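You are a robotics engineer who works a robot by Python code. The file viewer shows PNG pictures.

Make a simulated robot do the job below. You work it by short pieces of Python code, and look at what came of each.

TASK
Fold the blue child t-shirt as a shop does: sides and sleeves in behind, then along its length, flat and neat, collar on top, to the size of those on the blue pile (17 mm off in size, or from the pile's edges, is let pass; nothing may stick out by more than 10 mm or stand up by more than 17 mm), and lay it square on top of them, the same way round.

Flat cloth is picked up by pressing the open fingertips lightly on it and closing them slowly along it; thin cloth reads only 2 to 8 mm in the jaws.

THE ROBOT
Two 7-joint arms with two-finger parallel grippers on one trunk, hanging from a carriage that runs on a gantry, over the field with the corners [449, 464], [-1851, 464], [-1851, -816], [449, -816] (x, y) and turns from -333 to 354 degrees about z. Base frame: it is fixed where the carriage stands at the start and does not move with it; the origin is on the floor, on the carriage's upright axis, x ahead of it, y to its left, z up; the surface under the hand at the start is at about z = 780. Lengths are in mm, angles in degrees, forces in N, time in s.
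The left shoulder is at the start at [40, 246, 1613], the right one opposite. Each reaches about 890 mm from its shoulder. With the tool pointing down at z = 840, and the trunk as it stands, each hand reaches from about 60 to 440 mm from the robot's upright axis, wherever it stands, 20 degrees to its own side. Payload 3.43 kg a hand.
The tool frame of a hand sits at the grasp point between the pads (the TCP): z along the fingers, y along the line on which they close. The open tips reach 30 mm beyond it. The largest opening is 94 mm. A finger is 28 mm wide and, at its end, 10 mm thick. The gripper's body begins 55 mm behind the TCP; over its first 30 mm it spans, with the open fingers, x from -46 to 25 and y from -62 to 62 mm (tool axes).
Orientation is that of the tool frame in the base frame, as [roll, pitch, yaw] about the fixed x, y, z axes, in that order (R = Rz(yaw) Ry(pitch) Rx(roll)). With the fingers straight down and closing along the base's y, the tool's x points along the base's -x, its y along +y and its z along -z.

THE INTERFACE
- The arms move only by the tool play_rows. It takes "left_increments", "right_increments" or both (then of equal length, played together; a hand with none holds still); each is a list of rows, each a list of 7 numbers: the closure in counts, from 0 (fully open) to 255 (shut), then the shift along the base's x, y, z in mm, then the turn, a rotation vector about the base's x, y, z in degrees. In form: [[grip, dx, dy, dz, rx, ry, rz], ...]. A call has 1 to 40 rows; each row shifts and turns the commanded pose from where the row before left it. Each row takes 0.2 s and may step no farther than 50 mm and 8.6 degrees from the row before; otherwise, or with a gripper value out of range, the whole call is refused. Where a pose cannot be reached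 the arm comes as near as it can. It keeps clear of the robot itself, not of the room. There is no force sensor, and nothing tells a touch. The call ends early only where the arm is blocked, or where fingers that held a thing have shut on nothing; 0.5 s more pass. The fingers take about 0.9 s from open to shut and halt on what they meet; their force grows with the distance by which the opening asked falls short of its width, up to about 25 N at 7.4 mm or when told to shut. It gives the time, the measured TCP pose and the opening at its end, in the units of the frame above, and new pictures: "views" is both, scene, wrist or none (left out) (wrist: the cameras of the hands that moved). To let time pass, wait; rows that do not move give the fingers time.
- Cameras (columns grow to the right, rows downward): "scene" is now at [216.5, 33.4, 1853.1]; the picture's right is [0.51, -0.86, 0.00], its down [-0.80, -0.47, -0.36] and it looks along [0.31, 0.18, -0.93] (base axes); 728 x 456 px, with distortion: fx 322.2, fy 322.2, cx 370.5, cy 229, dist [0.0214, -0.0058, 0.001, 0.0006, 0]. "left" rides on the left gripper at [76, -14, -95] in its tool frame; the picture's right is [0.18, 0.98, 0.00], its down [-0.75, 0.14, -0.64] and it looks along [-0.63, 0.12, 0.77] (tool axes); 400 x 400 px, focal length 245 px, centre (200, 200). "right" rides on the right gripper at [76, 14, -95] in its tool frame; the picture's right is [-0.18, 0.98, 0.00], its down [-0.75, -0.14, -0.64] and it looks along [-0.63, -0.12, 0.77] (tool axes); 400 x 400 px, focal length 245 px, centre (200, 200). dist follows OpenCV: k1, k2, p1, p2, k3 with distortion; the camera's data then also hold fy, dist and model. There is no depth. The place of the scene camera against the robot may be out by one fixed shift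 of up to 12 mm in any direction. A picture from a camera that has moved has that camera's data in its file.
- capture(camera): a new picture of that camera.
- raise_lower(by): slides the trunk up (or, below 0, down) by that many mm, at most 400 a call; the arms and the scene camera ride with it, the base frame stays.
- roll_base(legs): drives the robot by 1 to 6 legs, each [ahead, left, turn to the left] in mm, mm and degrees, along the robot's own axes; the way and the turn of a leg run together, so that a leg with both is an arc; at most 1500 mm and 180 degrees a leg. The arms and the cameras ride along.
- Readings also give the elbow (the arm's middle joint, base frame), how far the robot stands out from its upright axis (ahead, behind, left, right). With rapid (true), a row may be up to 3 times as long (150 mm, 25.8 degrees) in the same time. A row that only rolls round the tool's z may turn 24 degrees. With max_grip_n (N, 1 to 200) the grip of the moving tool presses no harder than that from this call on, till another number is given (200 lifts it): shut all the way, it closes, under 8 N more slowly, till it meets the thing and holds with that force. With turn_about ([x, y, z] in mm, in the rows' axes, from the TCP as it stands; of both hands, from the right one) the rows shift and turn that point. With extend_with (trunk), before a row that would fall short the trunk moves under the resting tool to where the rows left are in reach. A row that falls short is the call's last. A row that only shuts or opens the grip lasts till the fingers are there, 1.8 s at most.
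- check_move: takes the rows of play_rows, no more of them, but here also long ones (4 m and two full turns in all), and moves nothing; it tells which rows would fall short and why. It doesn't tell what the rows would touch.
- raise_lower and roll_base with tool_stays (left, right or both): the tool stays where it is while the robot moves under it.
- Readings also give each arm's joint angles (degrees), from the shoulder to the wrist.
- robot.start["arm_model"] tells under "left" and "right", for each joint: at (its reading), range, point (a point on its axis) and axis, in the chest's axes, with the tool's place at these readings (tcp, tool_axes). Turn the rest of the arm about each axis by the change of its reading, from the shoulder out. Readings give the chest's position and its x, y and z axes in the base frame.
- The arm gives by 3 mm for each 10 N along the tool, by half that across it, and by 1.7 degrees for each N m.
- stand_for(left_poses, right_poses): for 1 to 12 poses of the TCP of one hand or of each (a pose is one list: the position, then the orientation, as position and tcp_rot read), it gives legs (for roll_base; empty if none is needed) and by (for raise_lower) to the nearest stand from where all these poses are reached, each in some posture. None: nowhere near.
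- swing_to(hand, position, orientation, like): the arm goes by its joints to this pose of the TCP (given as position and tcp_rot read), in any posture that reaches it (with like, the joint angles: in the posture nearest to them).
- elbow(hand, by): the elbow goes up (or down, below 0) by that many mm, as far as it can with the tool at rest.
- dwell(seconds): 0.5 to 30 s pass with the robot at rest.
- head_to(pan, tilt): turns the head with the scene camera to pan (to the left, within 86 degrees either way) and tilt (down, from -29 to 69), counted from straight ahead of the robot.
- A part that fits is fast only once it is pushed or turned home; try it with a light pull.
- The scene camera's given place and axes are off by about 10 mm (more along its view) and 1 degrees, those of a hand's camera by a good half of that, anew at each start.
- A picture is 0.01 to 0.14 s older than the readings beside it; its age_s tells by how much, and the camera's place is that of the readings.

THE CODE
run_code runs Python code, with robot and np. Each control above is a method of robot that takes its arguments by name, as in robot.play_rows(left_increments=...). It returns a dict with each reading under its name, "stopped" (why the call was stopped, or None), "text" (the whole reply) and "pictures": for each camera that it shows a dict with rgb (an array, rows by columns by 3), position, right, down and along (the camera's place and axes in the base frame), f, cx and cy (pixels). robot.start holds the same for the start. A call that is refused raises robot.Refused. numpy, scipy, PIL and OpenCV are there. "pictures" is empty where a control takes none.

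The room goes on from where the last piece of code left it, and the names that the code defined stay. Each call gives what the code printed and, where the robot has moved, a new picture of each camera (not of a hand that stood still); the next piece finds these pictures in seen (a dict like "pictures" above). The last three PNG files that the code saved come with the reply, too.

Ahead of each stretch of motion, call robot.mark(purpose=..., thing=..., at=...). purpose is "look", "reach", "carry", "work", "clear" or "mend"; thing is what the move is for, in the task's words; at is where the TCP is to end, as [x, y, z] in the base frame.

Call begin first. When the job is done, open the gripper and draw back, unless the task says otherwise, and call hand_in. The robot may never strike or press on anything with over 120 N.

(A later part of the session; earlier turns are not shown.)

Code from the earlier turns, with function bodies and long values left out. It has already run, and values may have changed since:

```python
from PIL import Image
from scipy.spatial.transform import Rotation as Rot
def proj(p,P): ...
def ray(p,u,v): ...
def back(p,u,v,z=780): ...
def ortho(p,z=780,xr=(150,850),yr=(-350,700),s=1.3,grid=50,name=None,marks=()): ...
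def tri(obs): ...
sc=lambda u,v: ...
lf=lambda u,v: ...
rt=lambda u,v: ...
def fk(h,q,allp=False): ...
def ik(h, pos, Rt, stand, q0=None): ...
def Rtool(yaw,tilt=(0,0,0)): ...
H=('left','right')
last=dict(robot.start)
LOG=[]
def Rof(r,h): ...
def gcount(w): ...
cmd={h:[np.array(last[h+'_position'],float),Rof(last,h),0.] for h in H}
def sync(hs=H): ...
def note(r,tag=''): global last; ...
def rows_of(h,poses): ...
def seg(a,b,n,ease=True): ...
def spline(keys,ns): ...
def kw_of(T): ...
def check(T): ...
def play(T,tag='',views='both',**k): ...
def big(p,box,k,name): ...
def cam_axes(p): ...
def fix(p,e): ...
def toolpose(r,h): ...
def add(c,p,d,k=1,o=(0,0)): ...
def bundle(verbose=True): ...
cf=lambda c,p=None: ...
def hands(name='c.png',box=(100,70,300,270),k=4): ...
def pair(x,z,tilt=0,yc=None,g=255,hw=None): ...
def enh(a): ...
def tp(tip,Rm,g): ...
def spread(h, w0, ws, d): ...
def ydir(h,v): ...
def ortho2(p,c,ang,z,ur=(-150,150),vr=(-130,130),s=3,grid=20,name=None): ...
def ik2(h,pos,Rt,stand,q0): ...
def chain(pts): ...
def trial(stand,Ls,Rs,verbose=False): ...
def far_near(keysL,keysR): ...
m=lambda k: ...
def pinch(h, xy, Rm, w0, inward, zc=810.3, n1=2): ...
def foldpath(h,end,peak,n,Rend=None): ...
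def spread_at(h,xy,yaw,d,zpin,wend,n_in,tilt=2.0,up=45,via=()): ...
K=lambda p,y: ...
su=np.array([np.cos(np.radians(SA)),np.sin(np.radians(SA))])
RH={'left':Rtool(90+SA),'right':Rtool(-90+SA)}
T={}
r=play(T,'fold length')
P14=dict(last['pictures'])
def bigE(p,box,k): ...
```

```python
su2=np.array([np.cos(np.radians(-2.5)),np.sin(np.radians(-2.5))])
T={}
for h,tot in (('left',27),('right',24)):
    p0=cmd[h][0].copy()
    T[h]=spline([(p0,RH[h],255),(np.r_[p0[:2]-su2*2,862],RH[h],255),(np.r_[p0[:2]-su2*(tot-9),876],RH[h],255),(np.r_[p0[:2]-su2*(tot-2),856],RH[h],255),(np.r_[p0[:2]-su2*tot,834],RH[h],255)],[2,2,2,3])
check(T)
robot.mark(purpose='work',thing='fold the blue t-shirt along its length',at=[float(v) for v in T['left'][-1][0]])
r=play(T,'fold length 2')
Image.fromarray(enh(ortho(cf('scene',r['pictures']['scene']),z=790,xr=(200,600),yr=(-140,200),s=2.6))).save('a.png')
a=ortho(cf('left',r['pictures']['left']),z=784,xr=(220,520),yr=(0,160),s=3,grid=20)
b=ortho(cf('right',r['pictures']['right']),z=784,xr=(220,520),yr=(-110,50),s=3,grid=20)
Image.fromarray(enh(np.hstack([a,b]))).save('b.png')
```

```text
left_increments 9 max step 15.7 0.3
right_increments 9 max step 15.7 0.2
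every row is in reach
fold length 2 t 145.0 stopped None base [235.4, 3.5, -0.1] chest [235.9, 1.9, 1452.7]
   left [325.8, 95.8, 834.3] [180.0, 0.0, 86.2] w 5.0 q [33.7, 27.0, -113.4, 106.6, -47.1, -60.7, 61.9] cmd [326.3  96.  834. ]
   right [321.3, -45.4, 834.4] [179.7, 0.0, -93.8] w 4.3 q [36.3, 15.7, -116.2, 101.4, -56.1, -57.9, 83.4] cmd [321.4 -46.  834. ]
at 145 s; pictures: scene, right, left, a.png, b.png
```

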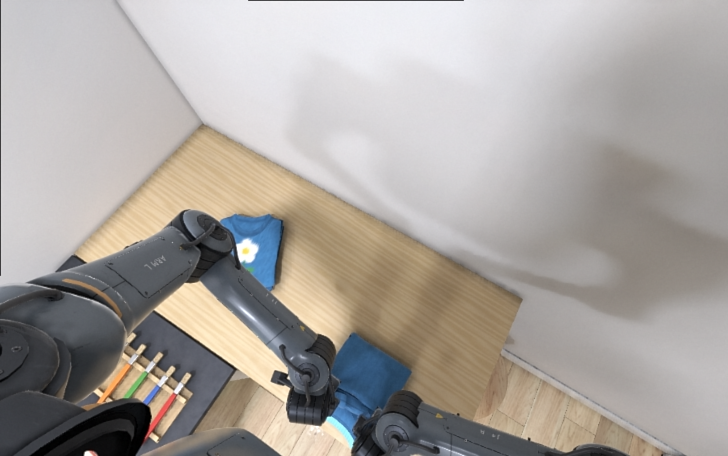

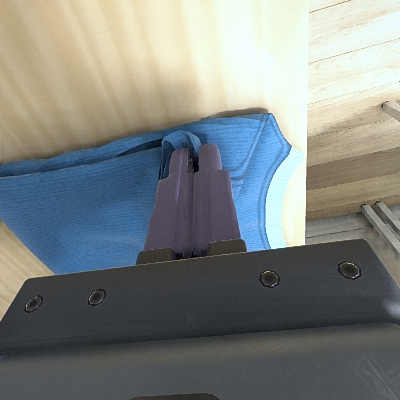

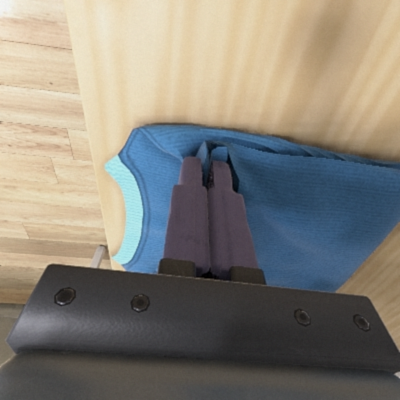

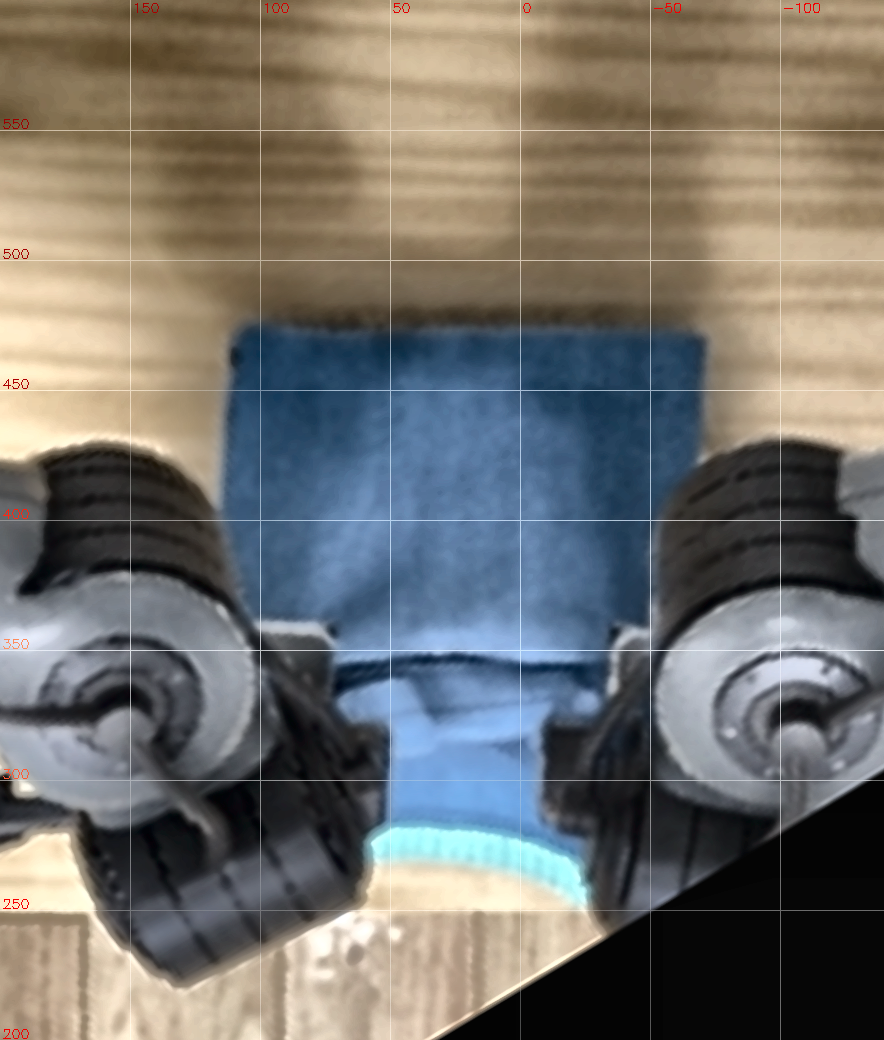

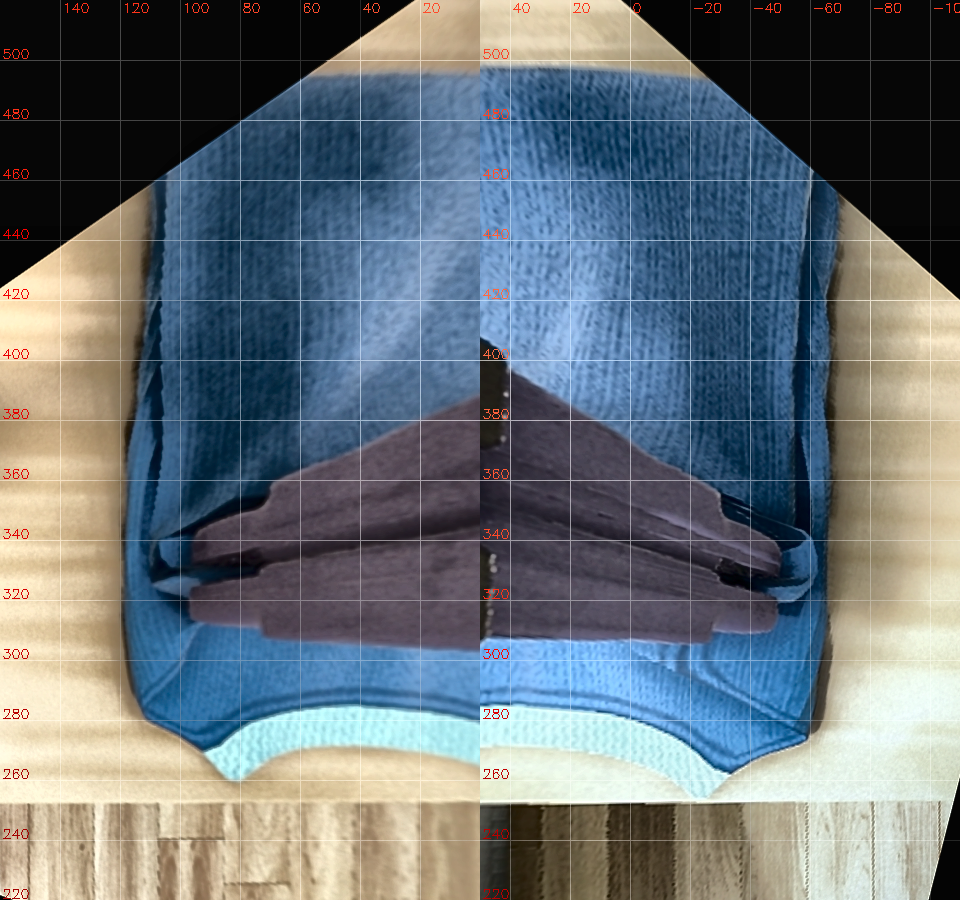

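```python
T={}
for h in H:
    p,Rm,_=cmd[h];d=np.r_[-su2,0];yy=np.array([0,-6 if h=='left' else 6,0])
    T[h]=[(p+d*1+[0,0,1],Rm,gcount(16)),(p+d*5+[0,0,3],Rm,gcount(34)),(p+d*13+[0,0,6],Rm,gcount(34)),(p+d*20+[0,0,18],Rm,gcount(34)),(p+d*14+[0,0,36]+yy/2,Rm,gcount(34)),(p-d*10+[0,0,44]+yy,Rm,gcount(20)),(p-d*32+[0,0,40]+yy,Rm,gcount(6))]
check(T)
robot.mark(purpose='clear',thing='hem of the blue t-shirt',at=[float(v) for v in T['left'][-1][0]])
r=play(T,'release hem 2')
Image.fromarray(enh(ortho(cf('scene',r['pictures']['scene']),z=800,xr=(200,600),yr=(-140,200),s=2.6))).save('a.png')
a=ortho(cf('left',r['pictures']['left']),z=800,xr=(220,520),yr=(-40,160),s=3,grid=20)
b=ortho(cf('right',r['pictures']['right']),z=800,xr=(220,520),yr=(-110,90),s=3,grid=20)
Image.fromarray(enh(np.hstack([a,b]))).save('b.png');hands(box=(50,60,350,270),k=3)
```

```text
left_increments 7 max step 25.6 0.0
right_increments 7 max step 25.4 0.0
every row is in reach
release hem 2 t 147.2 stopped None base [235.4, 3.5, -0.1] chest [236.0, 1.9, 1452.3]
   left [358.5, 88.5, 874.9] [-179.8, -0.2, 86.1] w 5.9 q [32.9, 27.3, -102.2, 111.0, -67.7, -60.5, 73.1] cmd [358.3  88.6 874. ]
   right [353.8, -41.4, 874.7] [179.7, 0.2, -94.1] w 6.6 q [37.4, 17.0, -107.7, 106.5, -70.7, -57.2, 91.3] cmd [353.4 -41.3 874. ]
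at 147 s; pictures: scene, right, left, a.png, b.png, c.png
```

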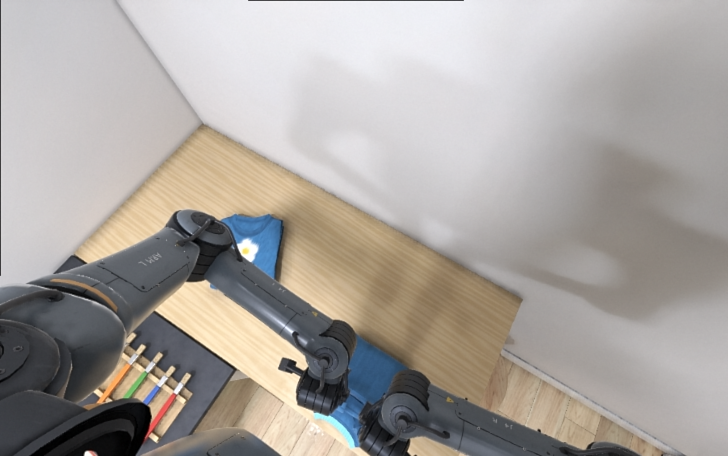

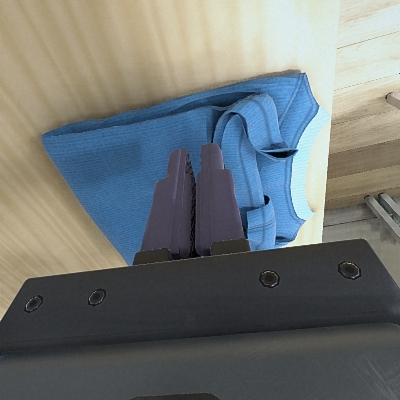

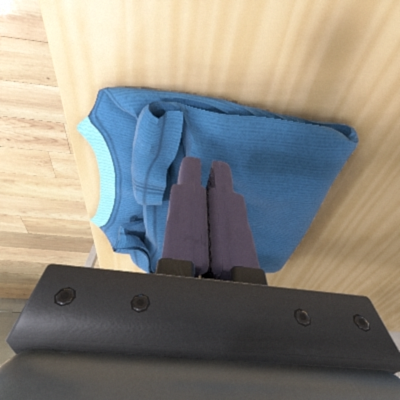

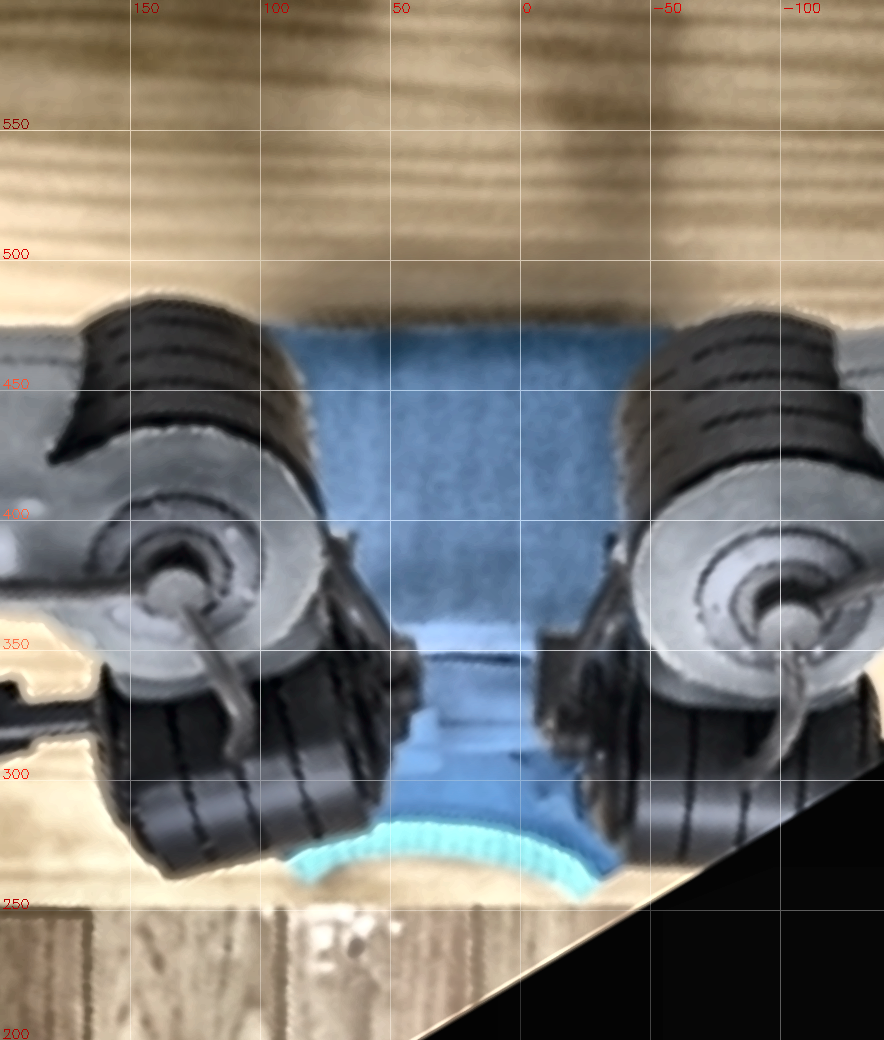

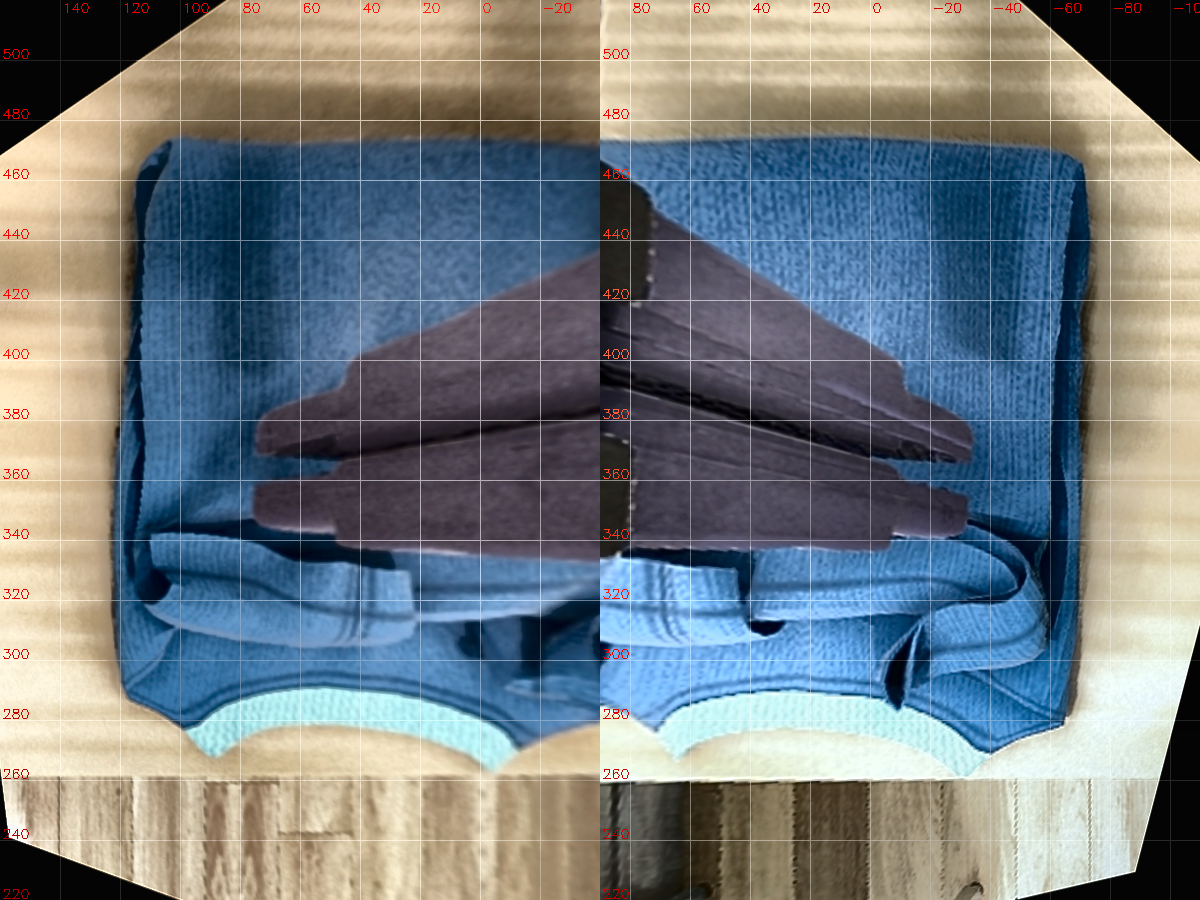

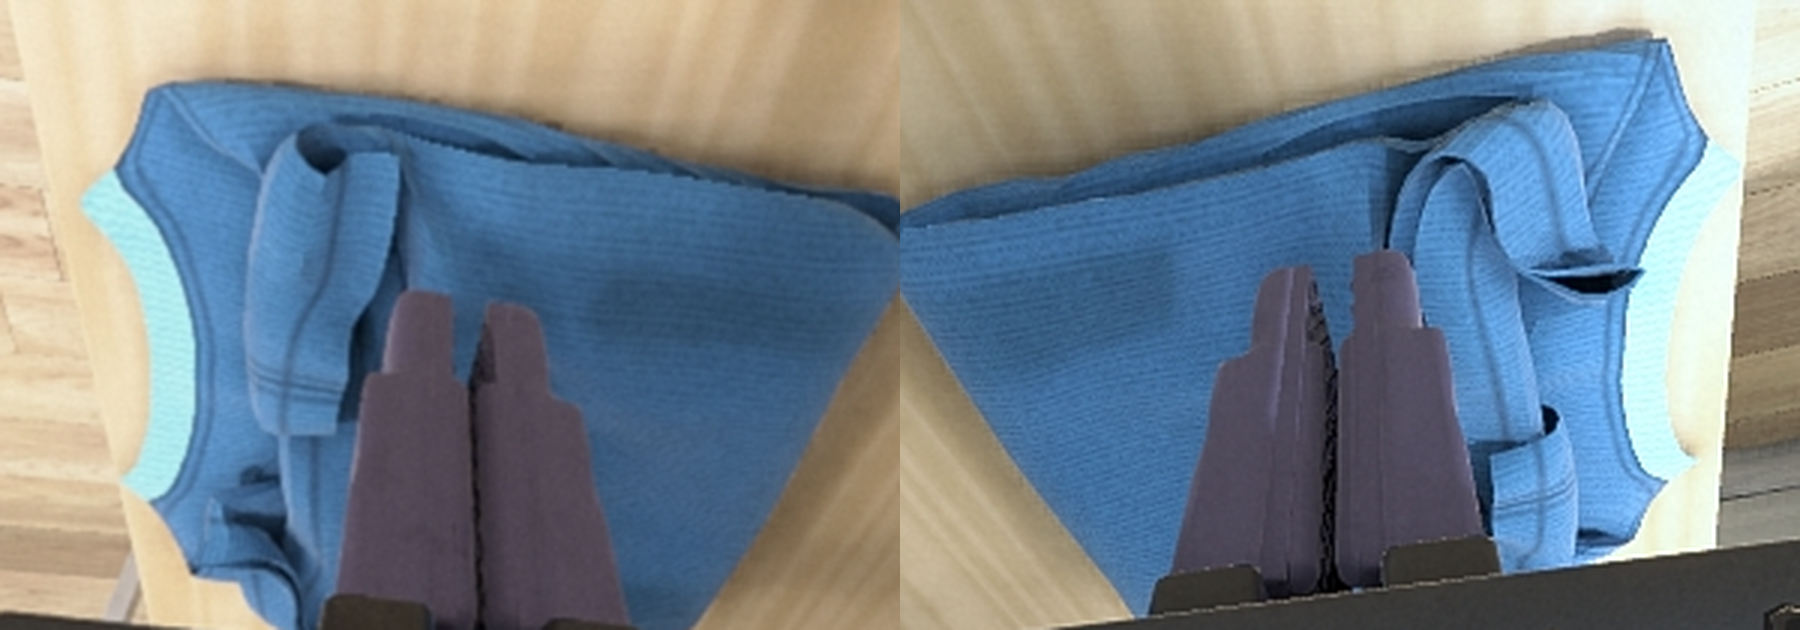

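```python
dS=np.r_[-su2,0];kS=np.cross([0,0,1.],-dS)
RP={'left':Rtool(87.5,2.0*kS),'right':Rtool(-92.5,2.0*kS)}
PP={'left':np.array([368,88.]),'right':np.array([365,-39.])}
T={h:spline([tuple(cmd[h]),tp(np.r_[PP[h],815],RP[h],gcount(6)),tp(np.r_[PP[h],797],RP[h],gcount(6)),tp(np.r_[PP[h],787],RP[h],gcount(6))],[2,2,2]) for h in H}
check(T)
robot.mark(purpose='work',thing='smooth the hem of the blue t-shirt',at=[369.,88.,819.])
r=play(T,'pin 2');hands(box=(50,60,350,270),k=3)
```

```text
left_increments 6 max step 17.7 1.2
right_increments 6 max step 18.3 1.2
every row is in reach
pin 2 t 149.0 stopped None base [235.4, 3.5, -0.1] chest [236.3, 1.9, 1452.5]
   left [369.8, 87.2, 819.6] [-177.9, 0.1, 87.5] w 5.9 q [32.8, 26.5, -105.5, 100.3, -51.0, -54.3, 58.4] cmd [369.  88. 817.]
   right [366.8, -38.7, 819.4] [178.0, 0.1, -92.7] w 4.3 q [37.1, 16.4, -111.1, 95.7, -54.8, -51.5, 74.2] cmd [366. -39. 817.]
at 149 s; pictures: scene, right, left, c.png
```

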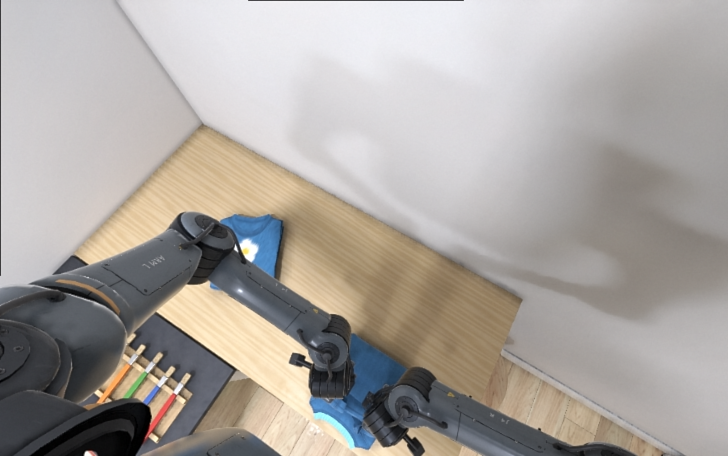

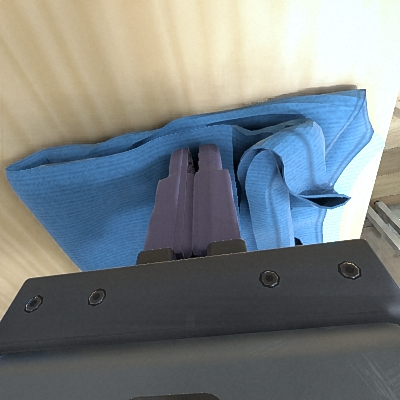

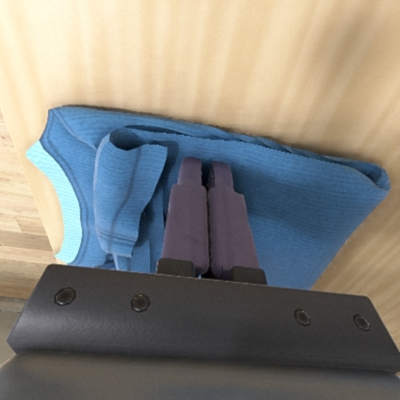

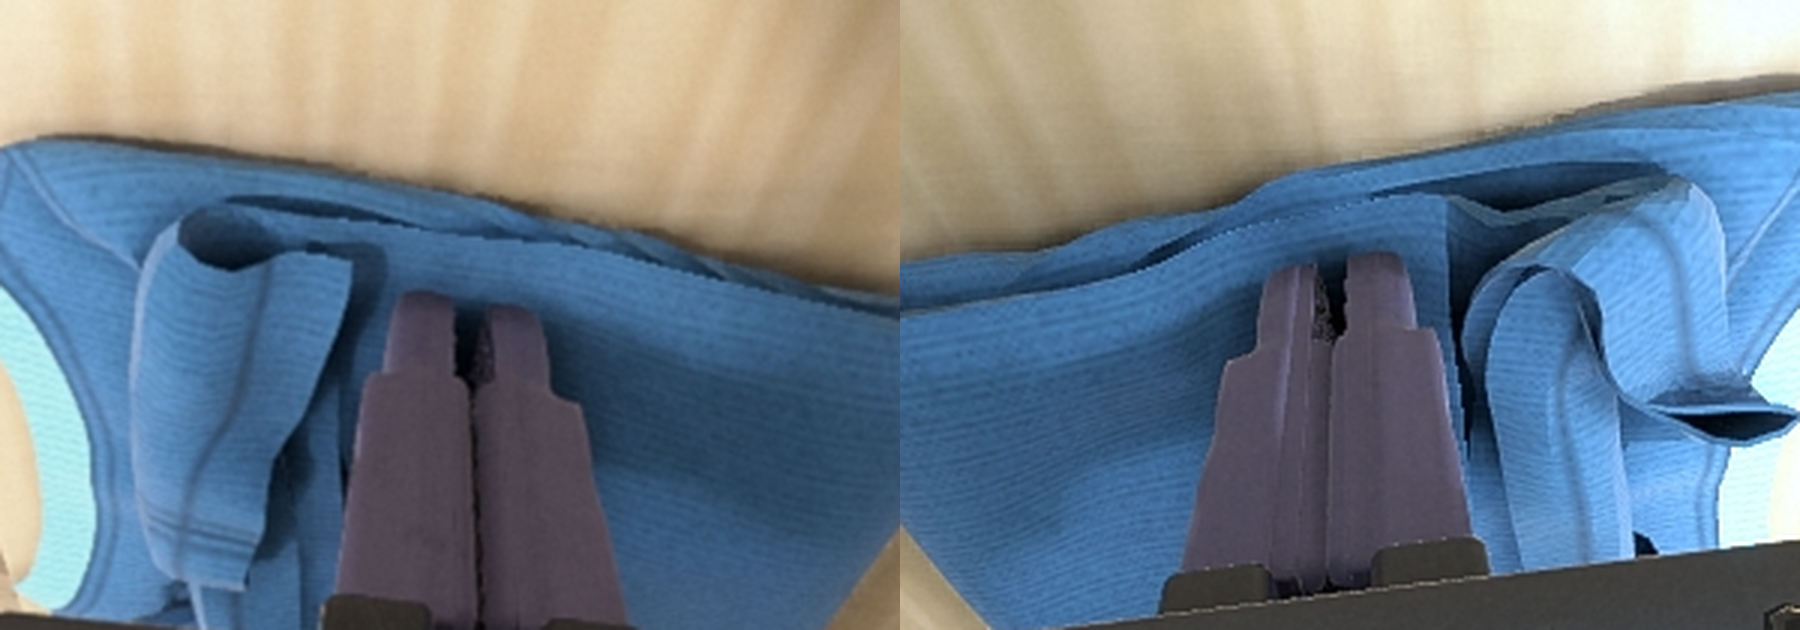

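```python
T={h:spread(h,6,[15,24,33,42,51,60,69,78,88],ydir(h,[-1,0,0])) for h in H}
check(T)
robot.mark(purpose='work',thing='smooth the hem of the blue t-shirt',at=[328.,90.,821.])
r=play(T,'spread 2');hands(box=(0,60,400,280),k=2)
Image.fromarray(enh(ortho(cf('scene',r['pictures']['scene']),z=790,xr=(200,600),yr=(-140,200),s=2.6))).save('a.png')
a=ortho(cf('left',r['pictures']['left']),z=790,xr=(220,520),yr=(-40,160),s=3,grid=20)
b=ortho(cf('right',r['pictures']['right']),z=790,xr=(220,520),yr=(-110,90),s=3,grid=20)
Image.fromarray(enh(np.hstack([a,b]))).save('b.png')
```

```text
left_increments 10 max step 5.0 0.0
right_increments 10 max step 5.0 0.0
every row is in reach
spread 2 t 152.2 stopped None base [235.4, 3.5, -0.1] chest [236.3, 2.0, 1452.0]
   left [329.4, 88.9, 820.5] [-178.4, -0.3, 87.5] w 87.7 q [30.6, 26.5, -109.2, 102.8, -47.6, -59.1, 59.4] cmd [328.1  89.7 818.4]
   right [327.5, -37.1, 820.6] [178.4, 0.1, -92.6] w 87.5 q [34.4, 15.7, -113.6, 97.7, -53.7, -56.0, 76.6] cmd [325.1 -37.3 818.4]
at 152 s; pictures: scene, right, left, c.png, a.png, b.png
```

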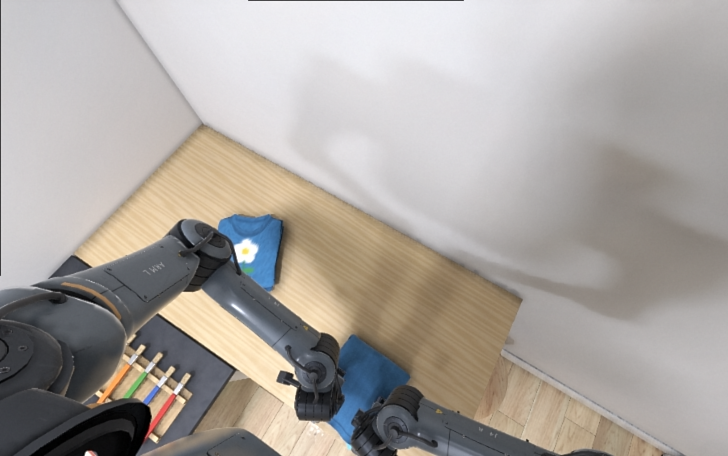

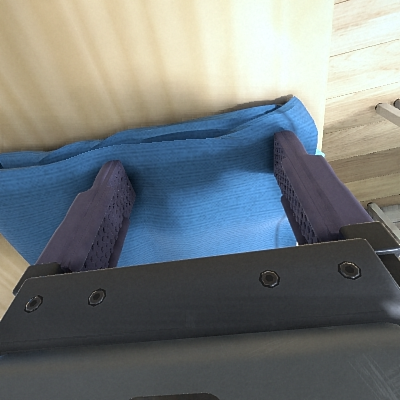

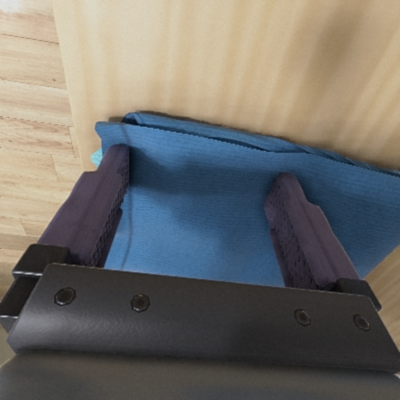

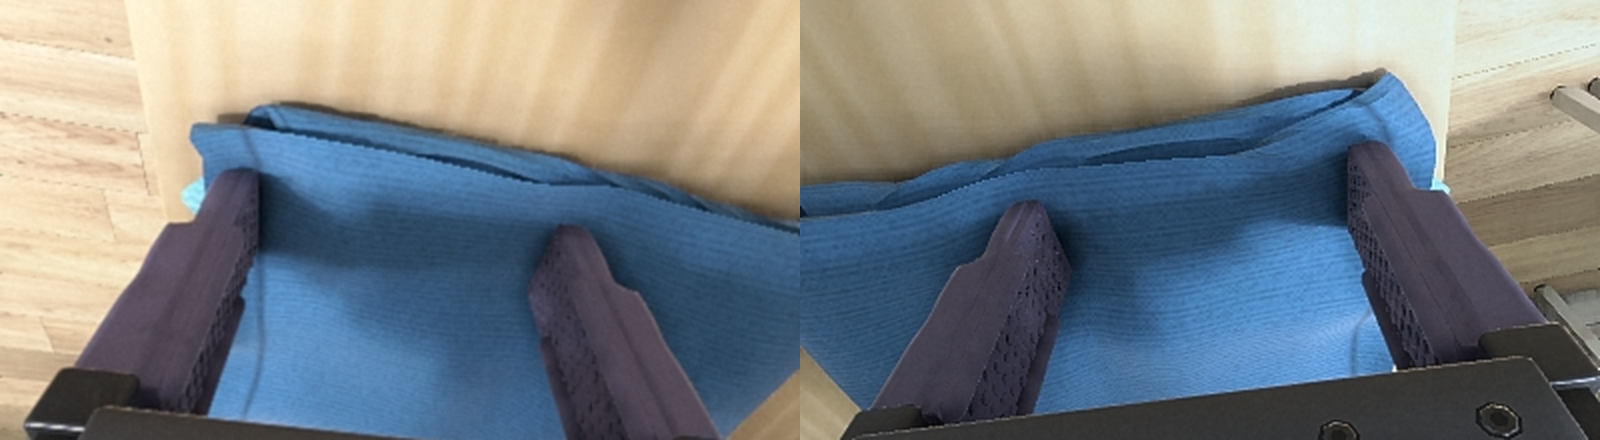

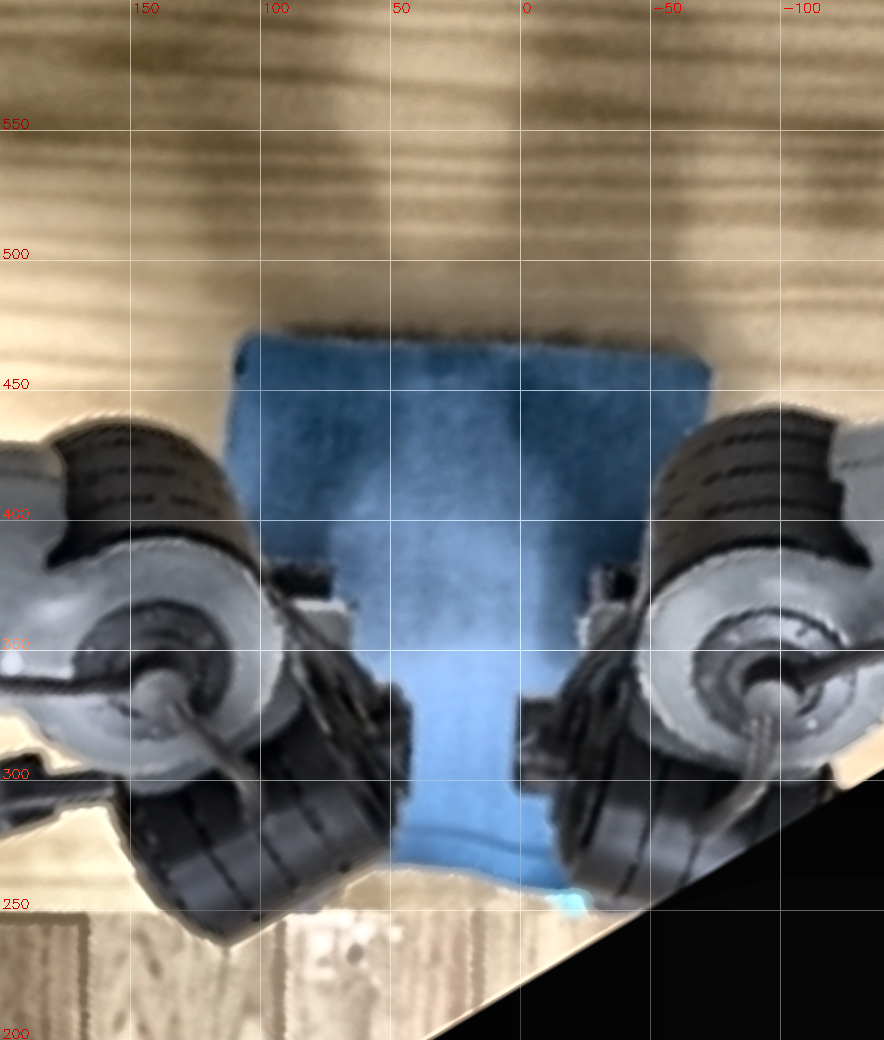

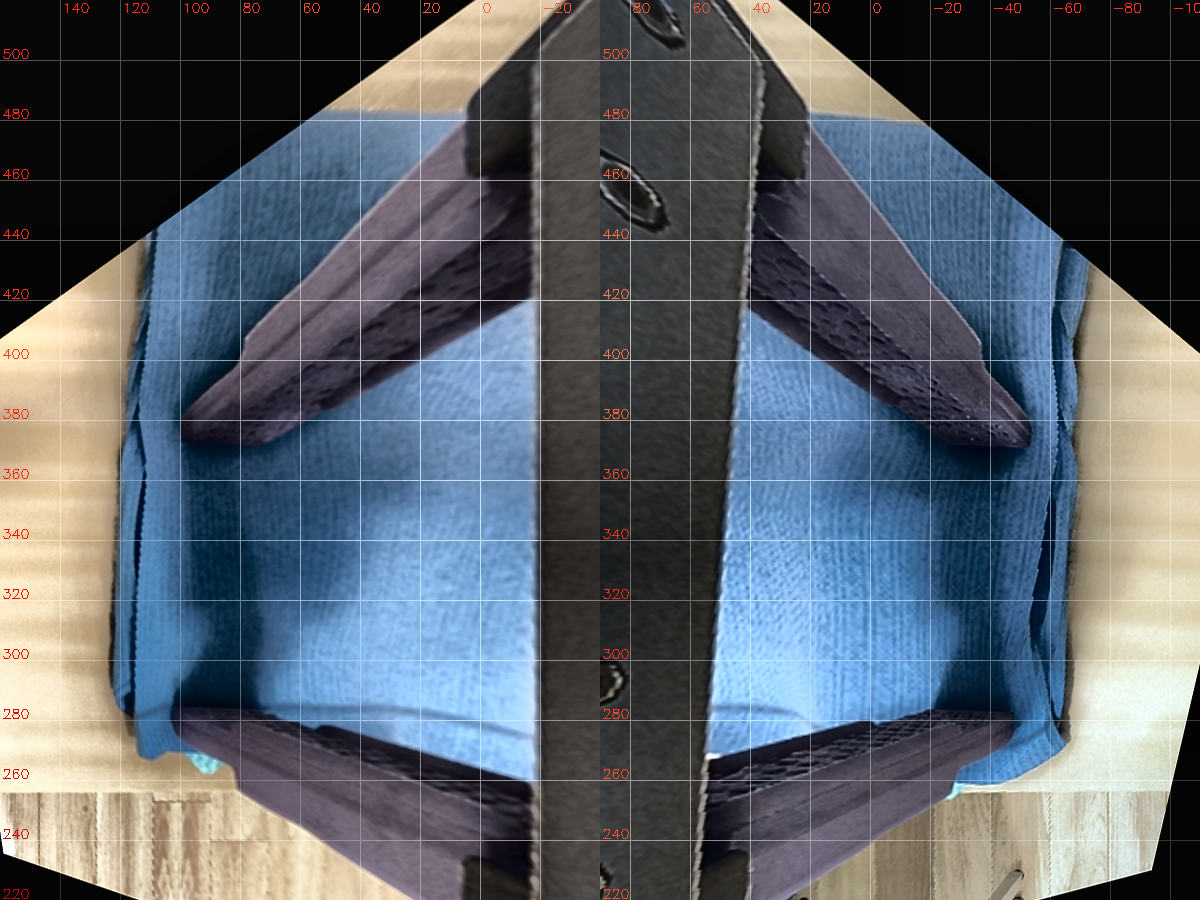

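```python
T={}
for h,dx in (('left',-43),('right',-36)):
    p,Rm,g=cmd[h];Rn=Rot.from_euler('z',3,degrees=True).as_matrix()@Rm
    tr=seg(cmd[h],(p+[dx,0,0],Rn,g),6)
    q=tr[-1][0]
    tr+=[(q+[1.5,0,2],Rn,g),(q+[1.5,0,14],Rn,g),(q+[0,0,36],Rn,g),(q+[-4,0,58],Rn,g)]
    T[h]=tr
check(T)
robot.mark(purpose='work',thing='slide the folded t-shirt to the table edge',at=[285.,90.,821.])
r=play(T,'to edge');hands(box=(0,20,400,280),k=2)
P15=dict(r['pictures'])
a=ortho(cf('left',r['pictures']['left']),z=785,xr=(180,480),yr=(-40,160),s=3,grid=20)
b=ortho(cf('right',r['pictures']['right']),z=785,xr=(180,480),yr=(-110,90),s=3,grid=20)
Image.fromarray(enh(np.hstack([a,b]))).save('b.png')
Image.fromarray(enh(ortho(cf('scene',r['pictures']['scene']),z=790,xr=(180,560),yr=(-140,200),s=2.6))).save('a.png')
```

```text
left_increments 10 max step 22.4 0.6
right_increments 10 max step 22.4 0.6
every row is in reach
to edge t 154.9 stopped None base [235.4, 3.5, -0.1] chest [235.9, 2.0, 1452.2]
   left [280.5, 89.8, 877.6] [-177.8, 0.0, 90.5] w 87.4 q [21.0, 29.3, -99.9, 113.9, -65.3, -69.9, 73.6] cmd [281.1  89.7 876.4]
   right [285.5, -36.7, 877.4] [177.7, 0.3, -89.9] w 87.4 q [29.7, 15.2, -108.4, 107.7, -74.7, -63.4, 92.6] cmd [285.1 -37.3 876.4]
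at 155 s; pictures: scene, right, left, c.png, b.png, a.png
```

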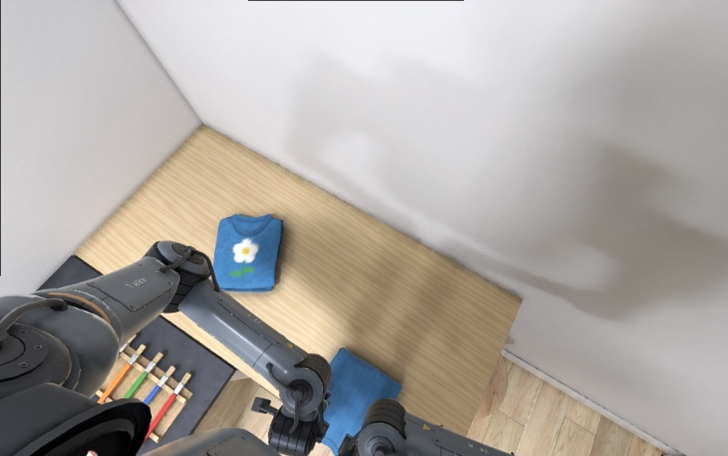

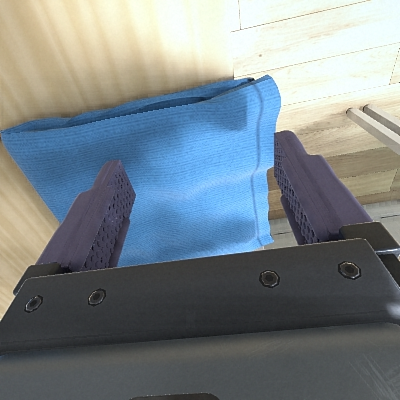

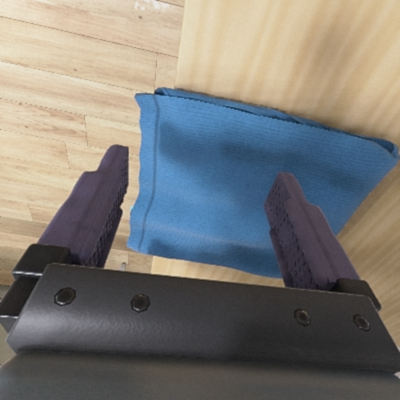

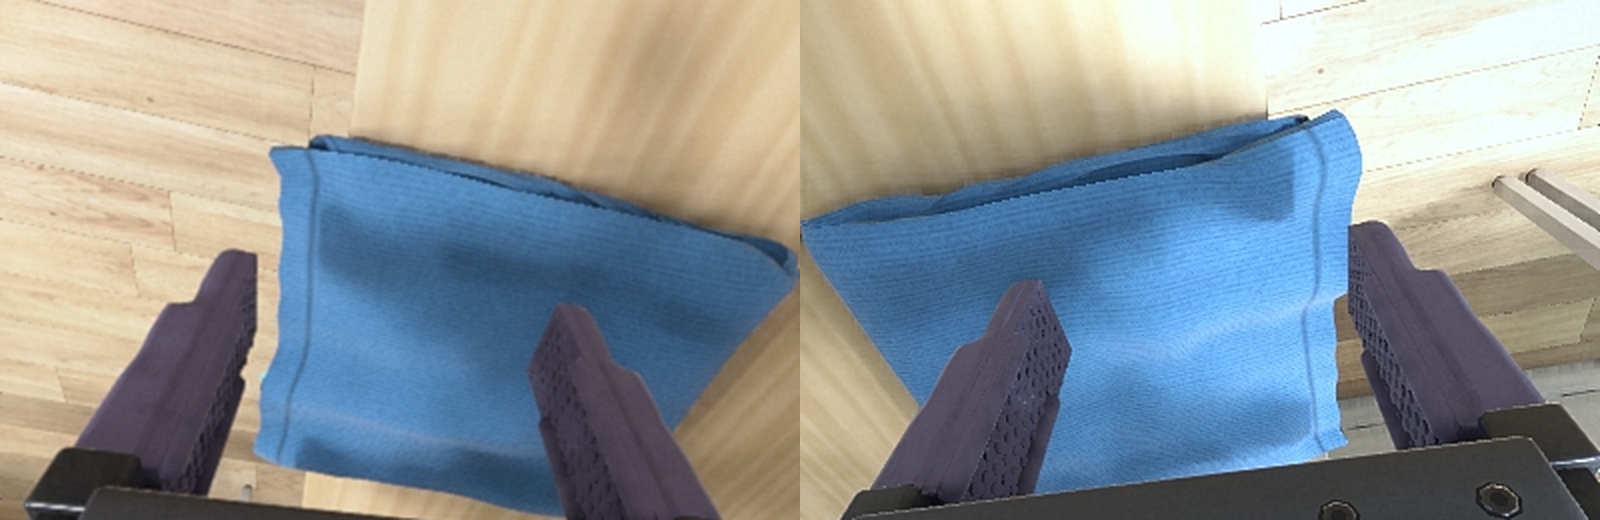

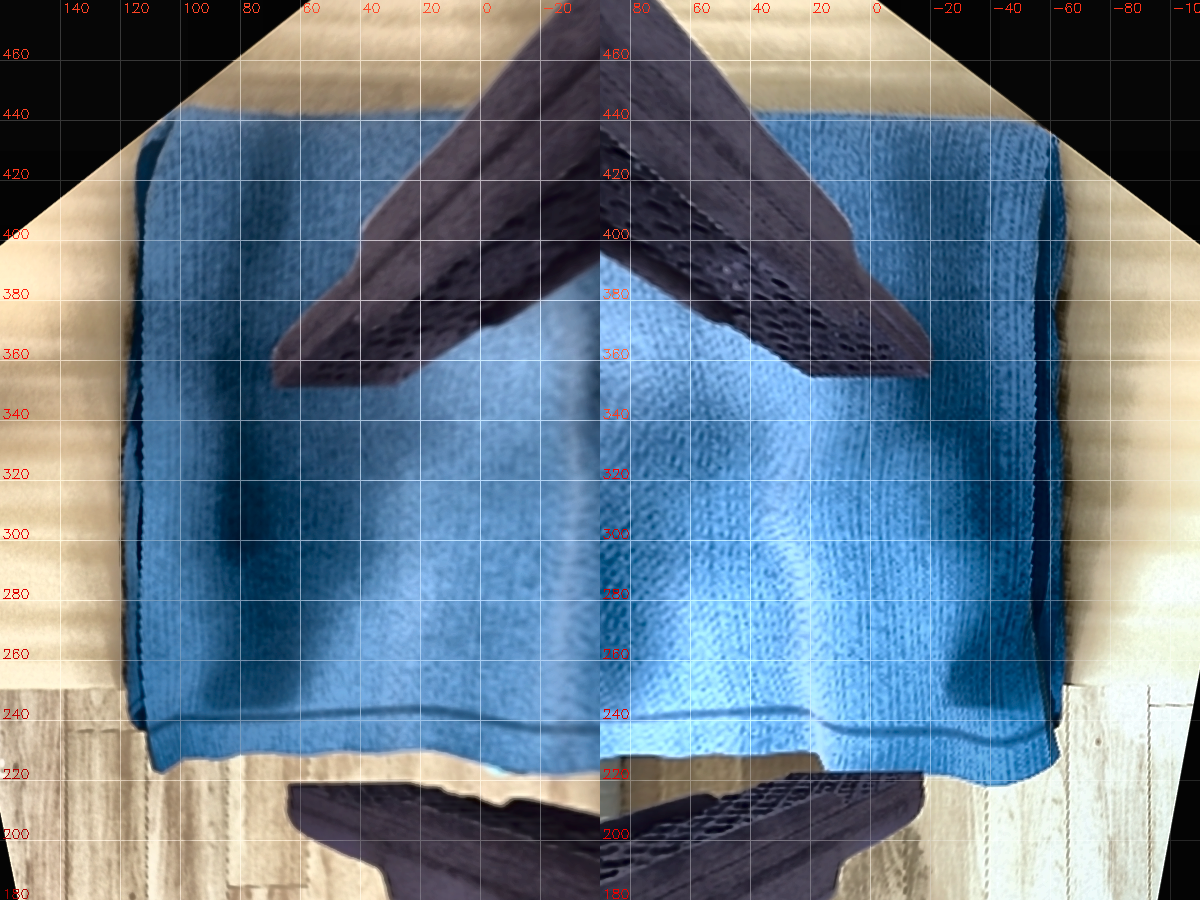

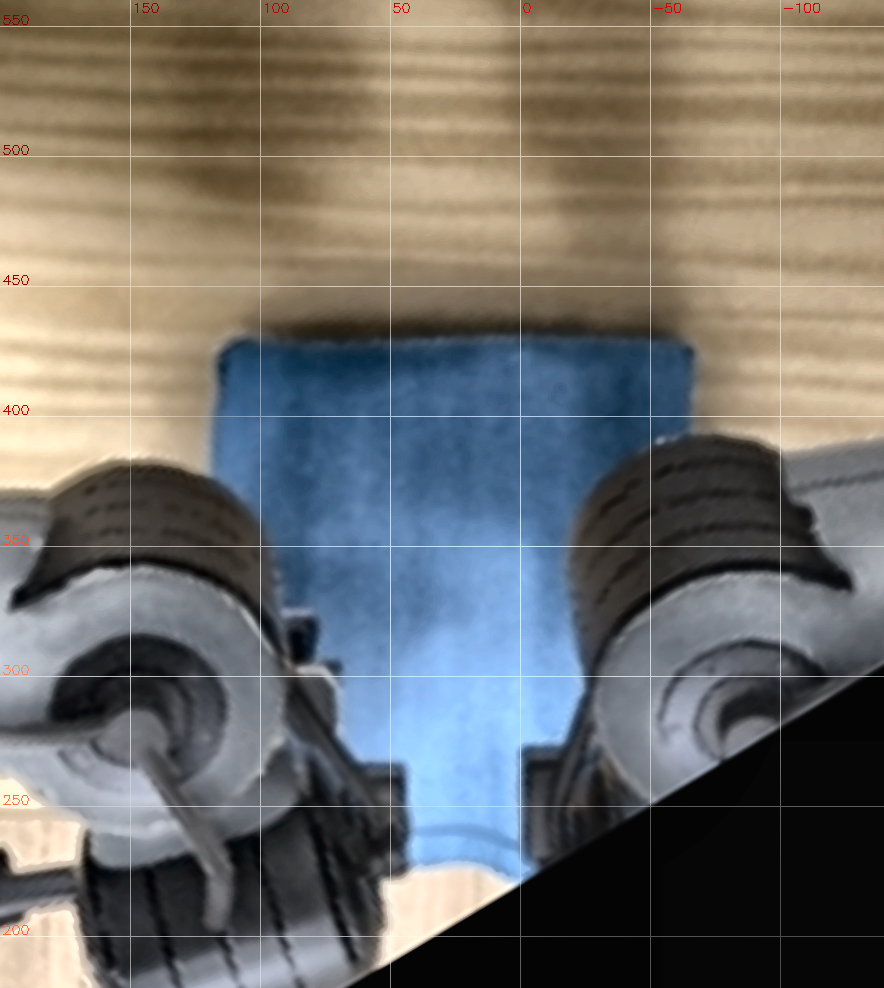

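```python
print(last['time'],last['left_position'],last['right_position'])
sync()
Lc,Rc_=cf('left',P15['left']),cf('right',P15['right'])
print('hem L corner',tri([(Lc,136,93.5),(Rc_,273.5,241.5)]))
print('hem R corner',tri([(Lc,127,248),(Rc_,269,75)]))
print('edge',back(Lc,176,86,780),back(Lc,184,2,780),back(Rc_,233.5,78,780),back(Rc_,228,2,780))
def Redge(h,p,toe=0):
    s=1 if h=='left' else -1
    return Rot.from_euler('y',-(90-p),degrees=True).as_matrix()@Rot.from_euler('x',-s*toe,degrees=True).as_matrix()@Rtool(90*s)
print(Redge('left',15,5).round(2),Redge('right',15,5).round(2))
YG={'left':90.,'right':-33.}
for p,toe in ((15,0),(15,5),(25,5),(5,5)):
    T={}
    for h in H:
        Rm=Redge(h,p,toe);s=1 if h=='left' else -1
        T[h]=spline([tuple(cmd[h]),tp([225,YG[h]+8*s,835],Redge(h,55,toe),gcount(70)),tp([195,YG[h]+4*s,795],Rm,gcount(70)),tp([243,YG[h],783],Rm,gcount(70))],[5,7,3])
    print(p,toe);check(T)
```

```text
154.9 [280.5, 89.8, 877.6] [285.5, -36.7, 877.4]
hem L corner (array([224.73481006, 111.45425964, 792.18853777]), [0.3611014234938064, 0.3611014234938217])
hem R corner (array([224.36148792, -63.63329998, 789.45519648]), [3.8039485913179565, 3.8039485913179463])
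edge [251.13935546 118.86950416 780.        ] [249.27727786 167.37095704 780.        ] [251.48683708 -64.19065406 780.        ] [ 250.77056753 -107.7593454   780.        ]
[[ 0.08  0.26  0.96]
 [ 1.   -0.   -0.09]
 [-0.02  0.97 -0.26]] [[ 0.08 -0.26  0.96]
 [-1.   -0.    0.09]
 [-0.02 -0.97 -0.26]]
15 0
left_increments 15 max step 22.8 7.4
right_increments 15 max step 22.8 7.5
left hand would fall short: row 7, 8, 9, 10, 11, 12 (row 7: joint 3, 6 at its end (1 is at the shoulder); short by 5.0 mm and 3.0 degrees; another posture of the arm reaches the last pose; with extend_with the robot looks for a place from which the rows are in reach)
right hand would fall short: row 8, 9, 10, 11, 12 (row 8: joint 3, 6 at its end (1 is at the shoulder); short by 10.0 mm and 5.0 degrees; the last pose is in reach with the trunk moved by -100.0 mm; with extend_with the robot looks for a place from which the rows are in reach)
15 5
left_increments 15 max step 22.8 7.5
right_increments 15 max step 22.8 7.5
left hand would fall short: row 7, 8, 9, 10, 11, 12 (row 7: joint 3, 6 at its end (1 is at the shoulder); short by 9.0 mm and 5.0 degrees; another posture of the arm reaches the last pose; with extend_with the robot looks for a place from which the rows are in reach)
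right hand would fall short: row 8, 9, 10, 11, 12 (row 8: joint 3, 6 at its end (1 is at the shoulder); short by 12.0 mm and 6.0 degrees; the last pose is in reach with the trunk moved by -100.0 mm; with extend_with the robot looks for a place from which the rows are in reach)
25 5
left_increments 15 max step 22.7 7.5
right_increments 15 max step 22.7 7.5
left hand would fall short: row 7, 8, 9, 10, 11, 12 (row 7: joint 3, 6 at its end (1 is at the shoulder); short by 3.0 mm and 2.0 degrees; another posture of the arm reaches the last pose; with extend_with the robot looks for a place from which the rows are in reach)
right hand would fall short: row 9, 10, 11, 12 (row 9: joint 3, 6 at its end (1 is at the shoulder); short by 9.0 mm and 4.0 degrees; the last pose is in reach with the trunk moved by -50.0 mm; with extend_with the robot looks for a place from which the rows are in reach)
5 5
left_increments 15 max step 22.8 7.5
right_increments 15 max step 22.8 7.5
left hand would fall short: row 7, 8, 9, 10, 11, 12 (row 7: joint 3, 6 at its end (1 is at the shoulder); short by 12.0 mm and 7.0 degrees; the last pose is in reach with the trunk moved by -100.0 mm; with extend_with the robot looks for a place from which the rows are in reach)
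right hand would fall short: row 7, 8, 9, 10, 11, 12 (row 7: joint 3, 6 at its end (1 is at the shoulder); short by 5.0 mm and 3.0 degrees; the last pose is in reach with the trunk moved by -100.0 mm; with extend_with the robot looks for a place from which the rows are in reach)
at 155 s; pictures: scene
```

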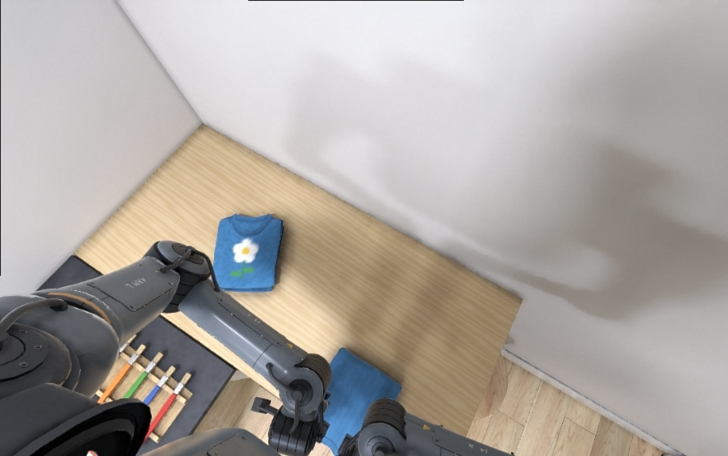

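```python
print('legs',back(Rc_,350,112,0).round(0),back(Rc_,366,109,0).round(0))
pk=[l for l in LOG if l['tag']=='arc' and l['cam']=='scene'][0]['p']
ortho(cf('scene',pk),z=800,xr=(-250,450),yr=(-400,700),s=1.0,name='a.png')
print(robot.stand_for(left_poses=[[215,90,790]+list(Rot.from_matrix(Redge('left',15,5)).as_euler('xyz',degrees=True))],right_poses=[[215,-33,790]+list(Rot.from_matrix(Redge('right',15,5)).as_euler('xyz',degrees=True))])['text'])
for x0 in (0,-60,-120):
    for h in H:
        q=last[h+'_joint angles']
        for tip,p in (([280+x0-236,YG[h],847],90),([150,YG[h],830],55),([195,YG[h],795],15),([245,YG[h],783],15),([330,YG[h],1010],70)):
            P_,Rm,_=tp(tip,Redge(h,p,5),0);q,e,pts=ik2(h,P_,Rm,(x0,2,0,1452),q)
            if h=='left': print(x0,tip,p,q.round(0),round(e,1),pts[1].round(0))
```

```text
legs [-306.  358.    0.] [-369.  358.    0.]
legs: []
by: -200.0
0 [44, 90.0, 847] 90 [  34.   31. -119.  118.  -38.  -67.   62.] 0.0 [ 196.  398. 1190.]
0 [150, 90.0, 830] 55 [  45.    3. -143.  103.  -60.  -91.  113.] 0.0 [ 261.  250. 1193.]
0 [195, 90.0, 795] 15 [  17.  -11. -144.   43.  -81. -112.  139.] 42.2 [ 114.  166. 1130.]
0 [245, 90.0, 783] 15 [  23.   -9. -144.   48.  -81. -112.  139.] 31.5 [ 147.  178. 1137.]
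0 [330, 90.0, 1010] 70 [  79.   25. -115.  128.  -70.  -46.   99.] 0.0 [ 350.  367. 1378.]
-60 [-16, 90.0, 847] 90 [  34.   31. -119.  118.  -38.  -67.   62.] 0.0 [ 136.  398. 1190.]
-60 [150, 90.0, 830] 55 [  53.    2. -144.  104.  -56.  -83.  111.] 9.1 [ 236.  241. 1228.]
-60 [195, 90.0, 795] 15 [  25.   -8. -144.   50.  -81. -112.  139.] 26.0 [  97.  181. 1140.]
-60 [245, 90.0, 783] 15 [  29.   -7. -144.   53.  -81. -112.  139.] 35.8 [ 122.  189. 1148.]
-60 [330, 90.0, 1010] 70 [  73.   31. -104.  120.  -69.  -43.   82.] 0.0 [ 271.  397. 1357.]
-120 [-76, 90.0, 847] 90 [  34.   31. -119.  118.  -38.  -67.   62.] 0.0 [  76.  398. 1190.]
-120 [150, 90.0, 830] 55 [  46.   24. -139.  103.   43.  -70.    3.] 0.0 [ 132.  366. 1214.]
-120 [195, 90.0, 795] 15 [   4.    8. -105.   42.   81.  -17.  -30.] 0.0 [ -64.  264. 1112.]
-120 [245, 90.0, 783] 15 [  5.   5. -96.  35.  73. -10. -27.] 0.0 [ -52.  244. 1113.]
-120 [330, 90.0, 1010] 70 [  5.   9. -39. 112.  46. -93. -96.] 0.0 [ -24.  285. 1118.]
at 155 s; pictures: scene, a.png
```

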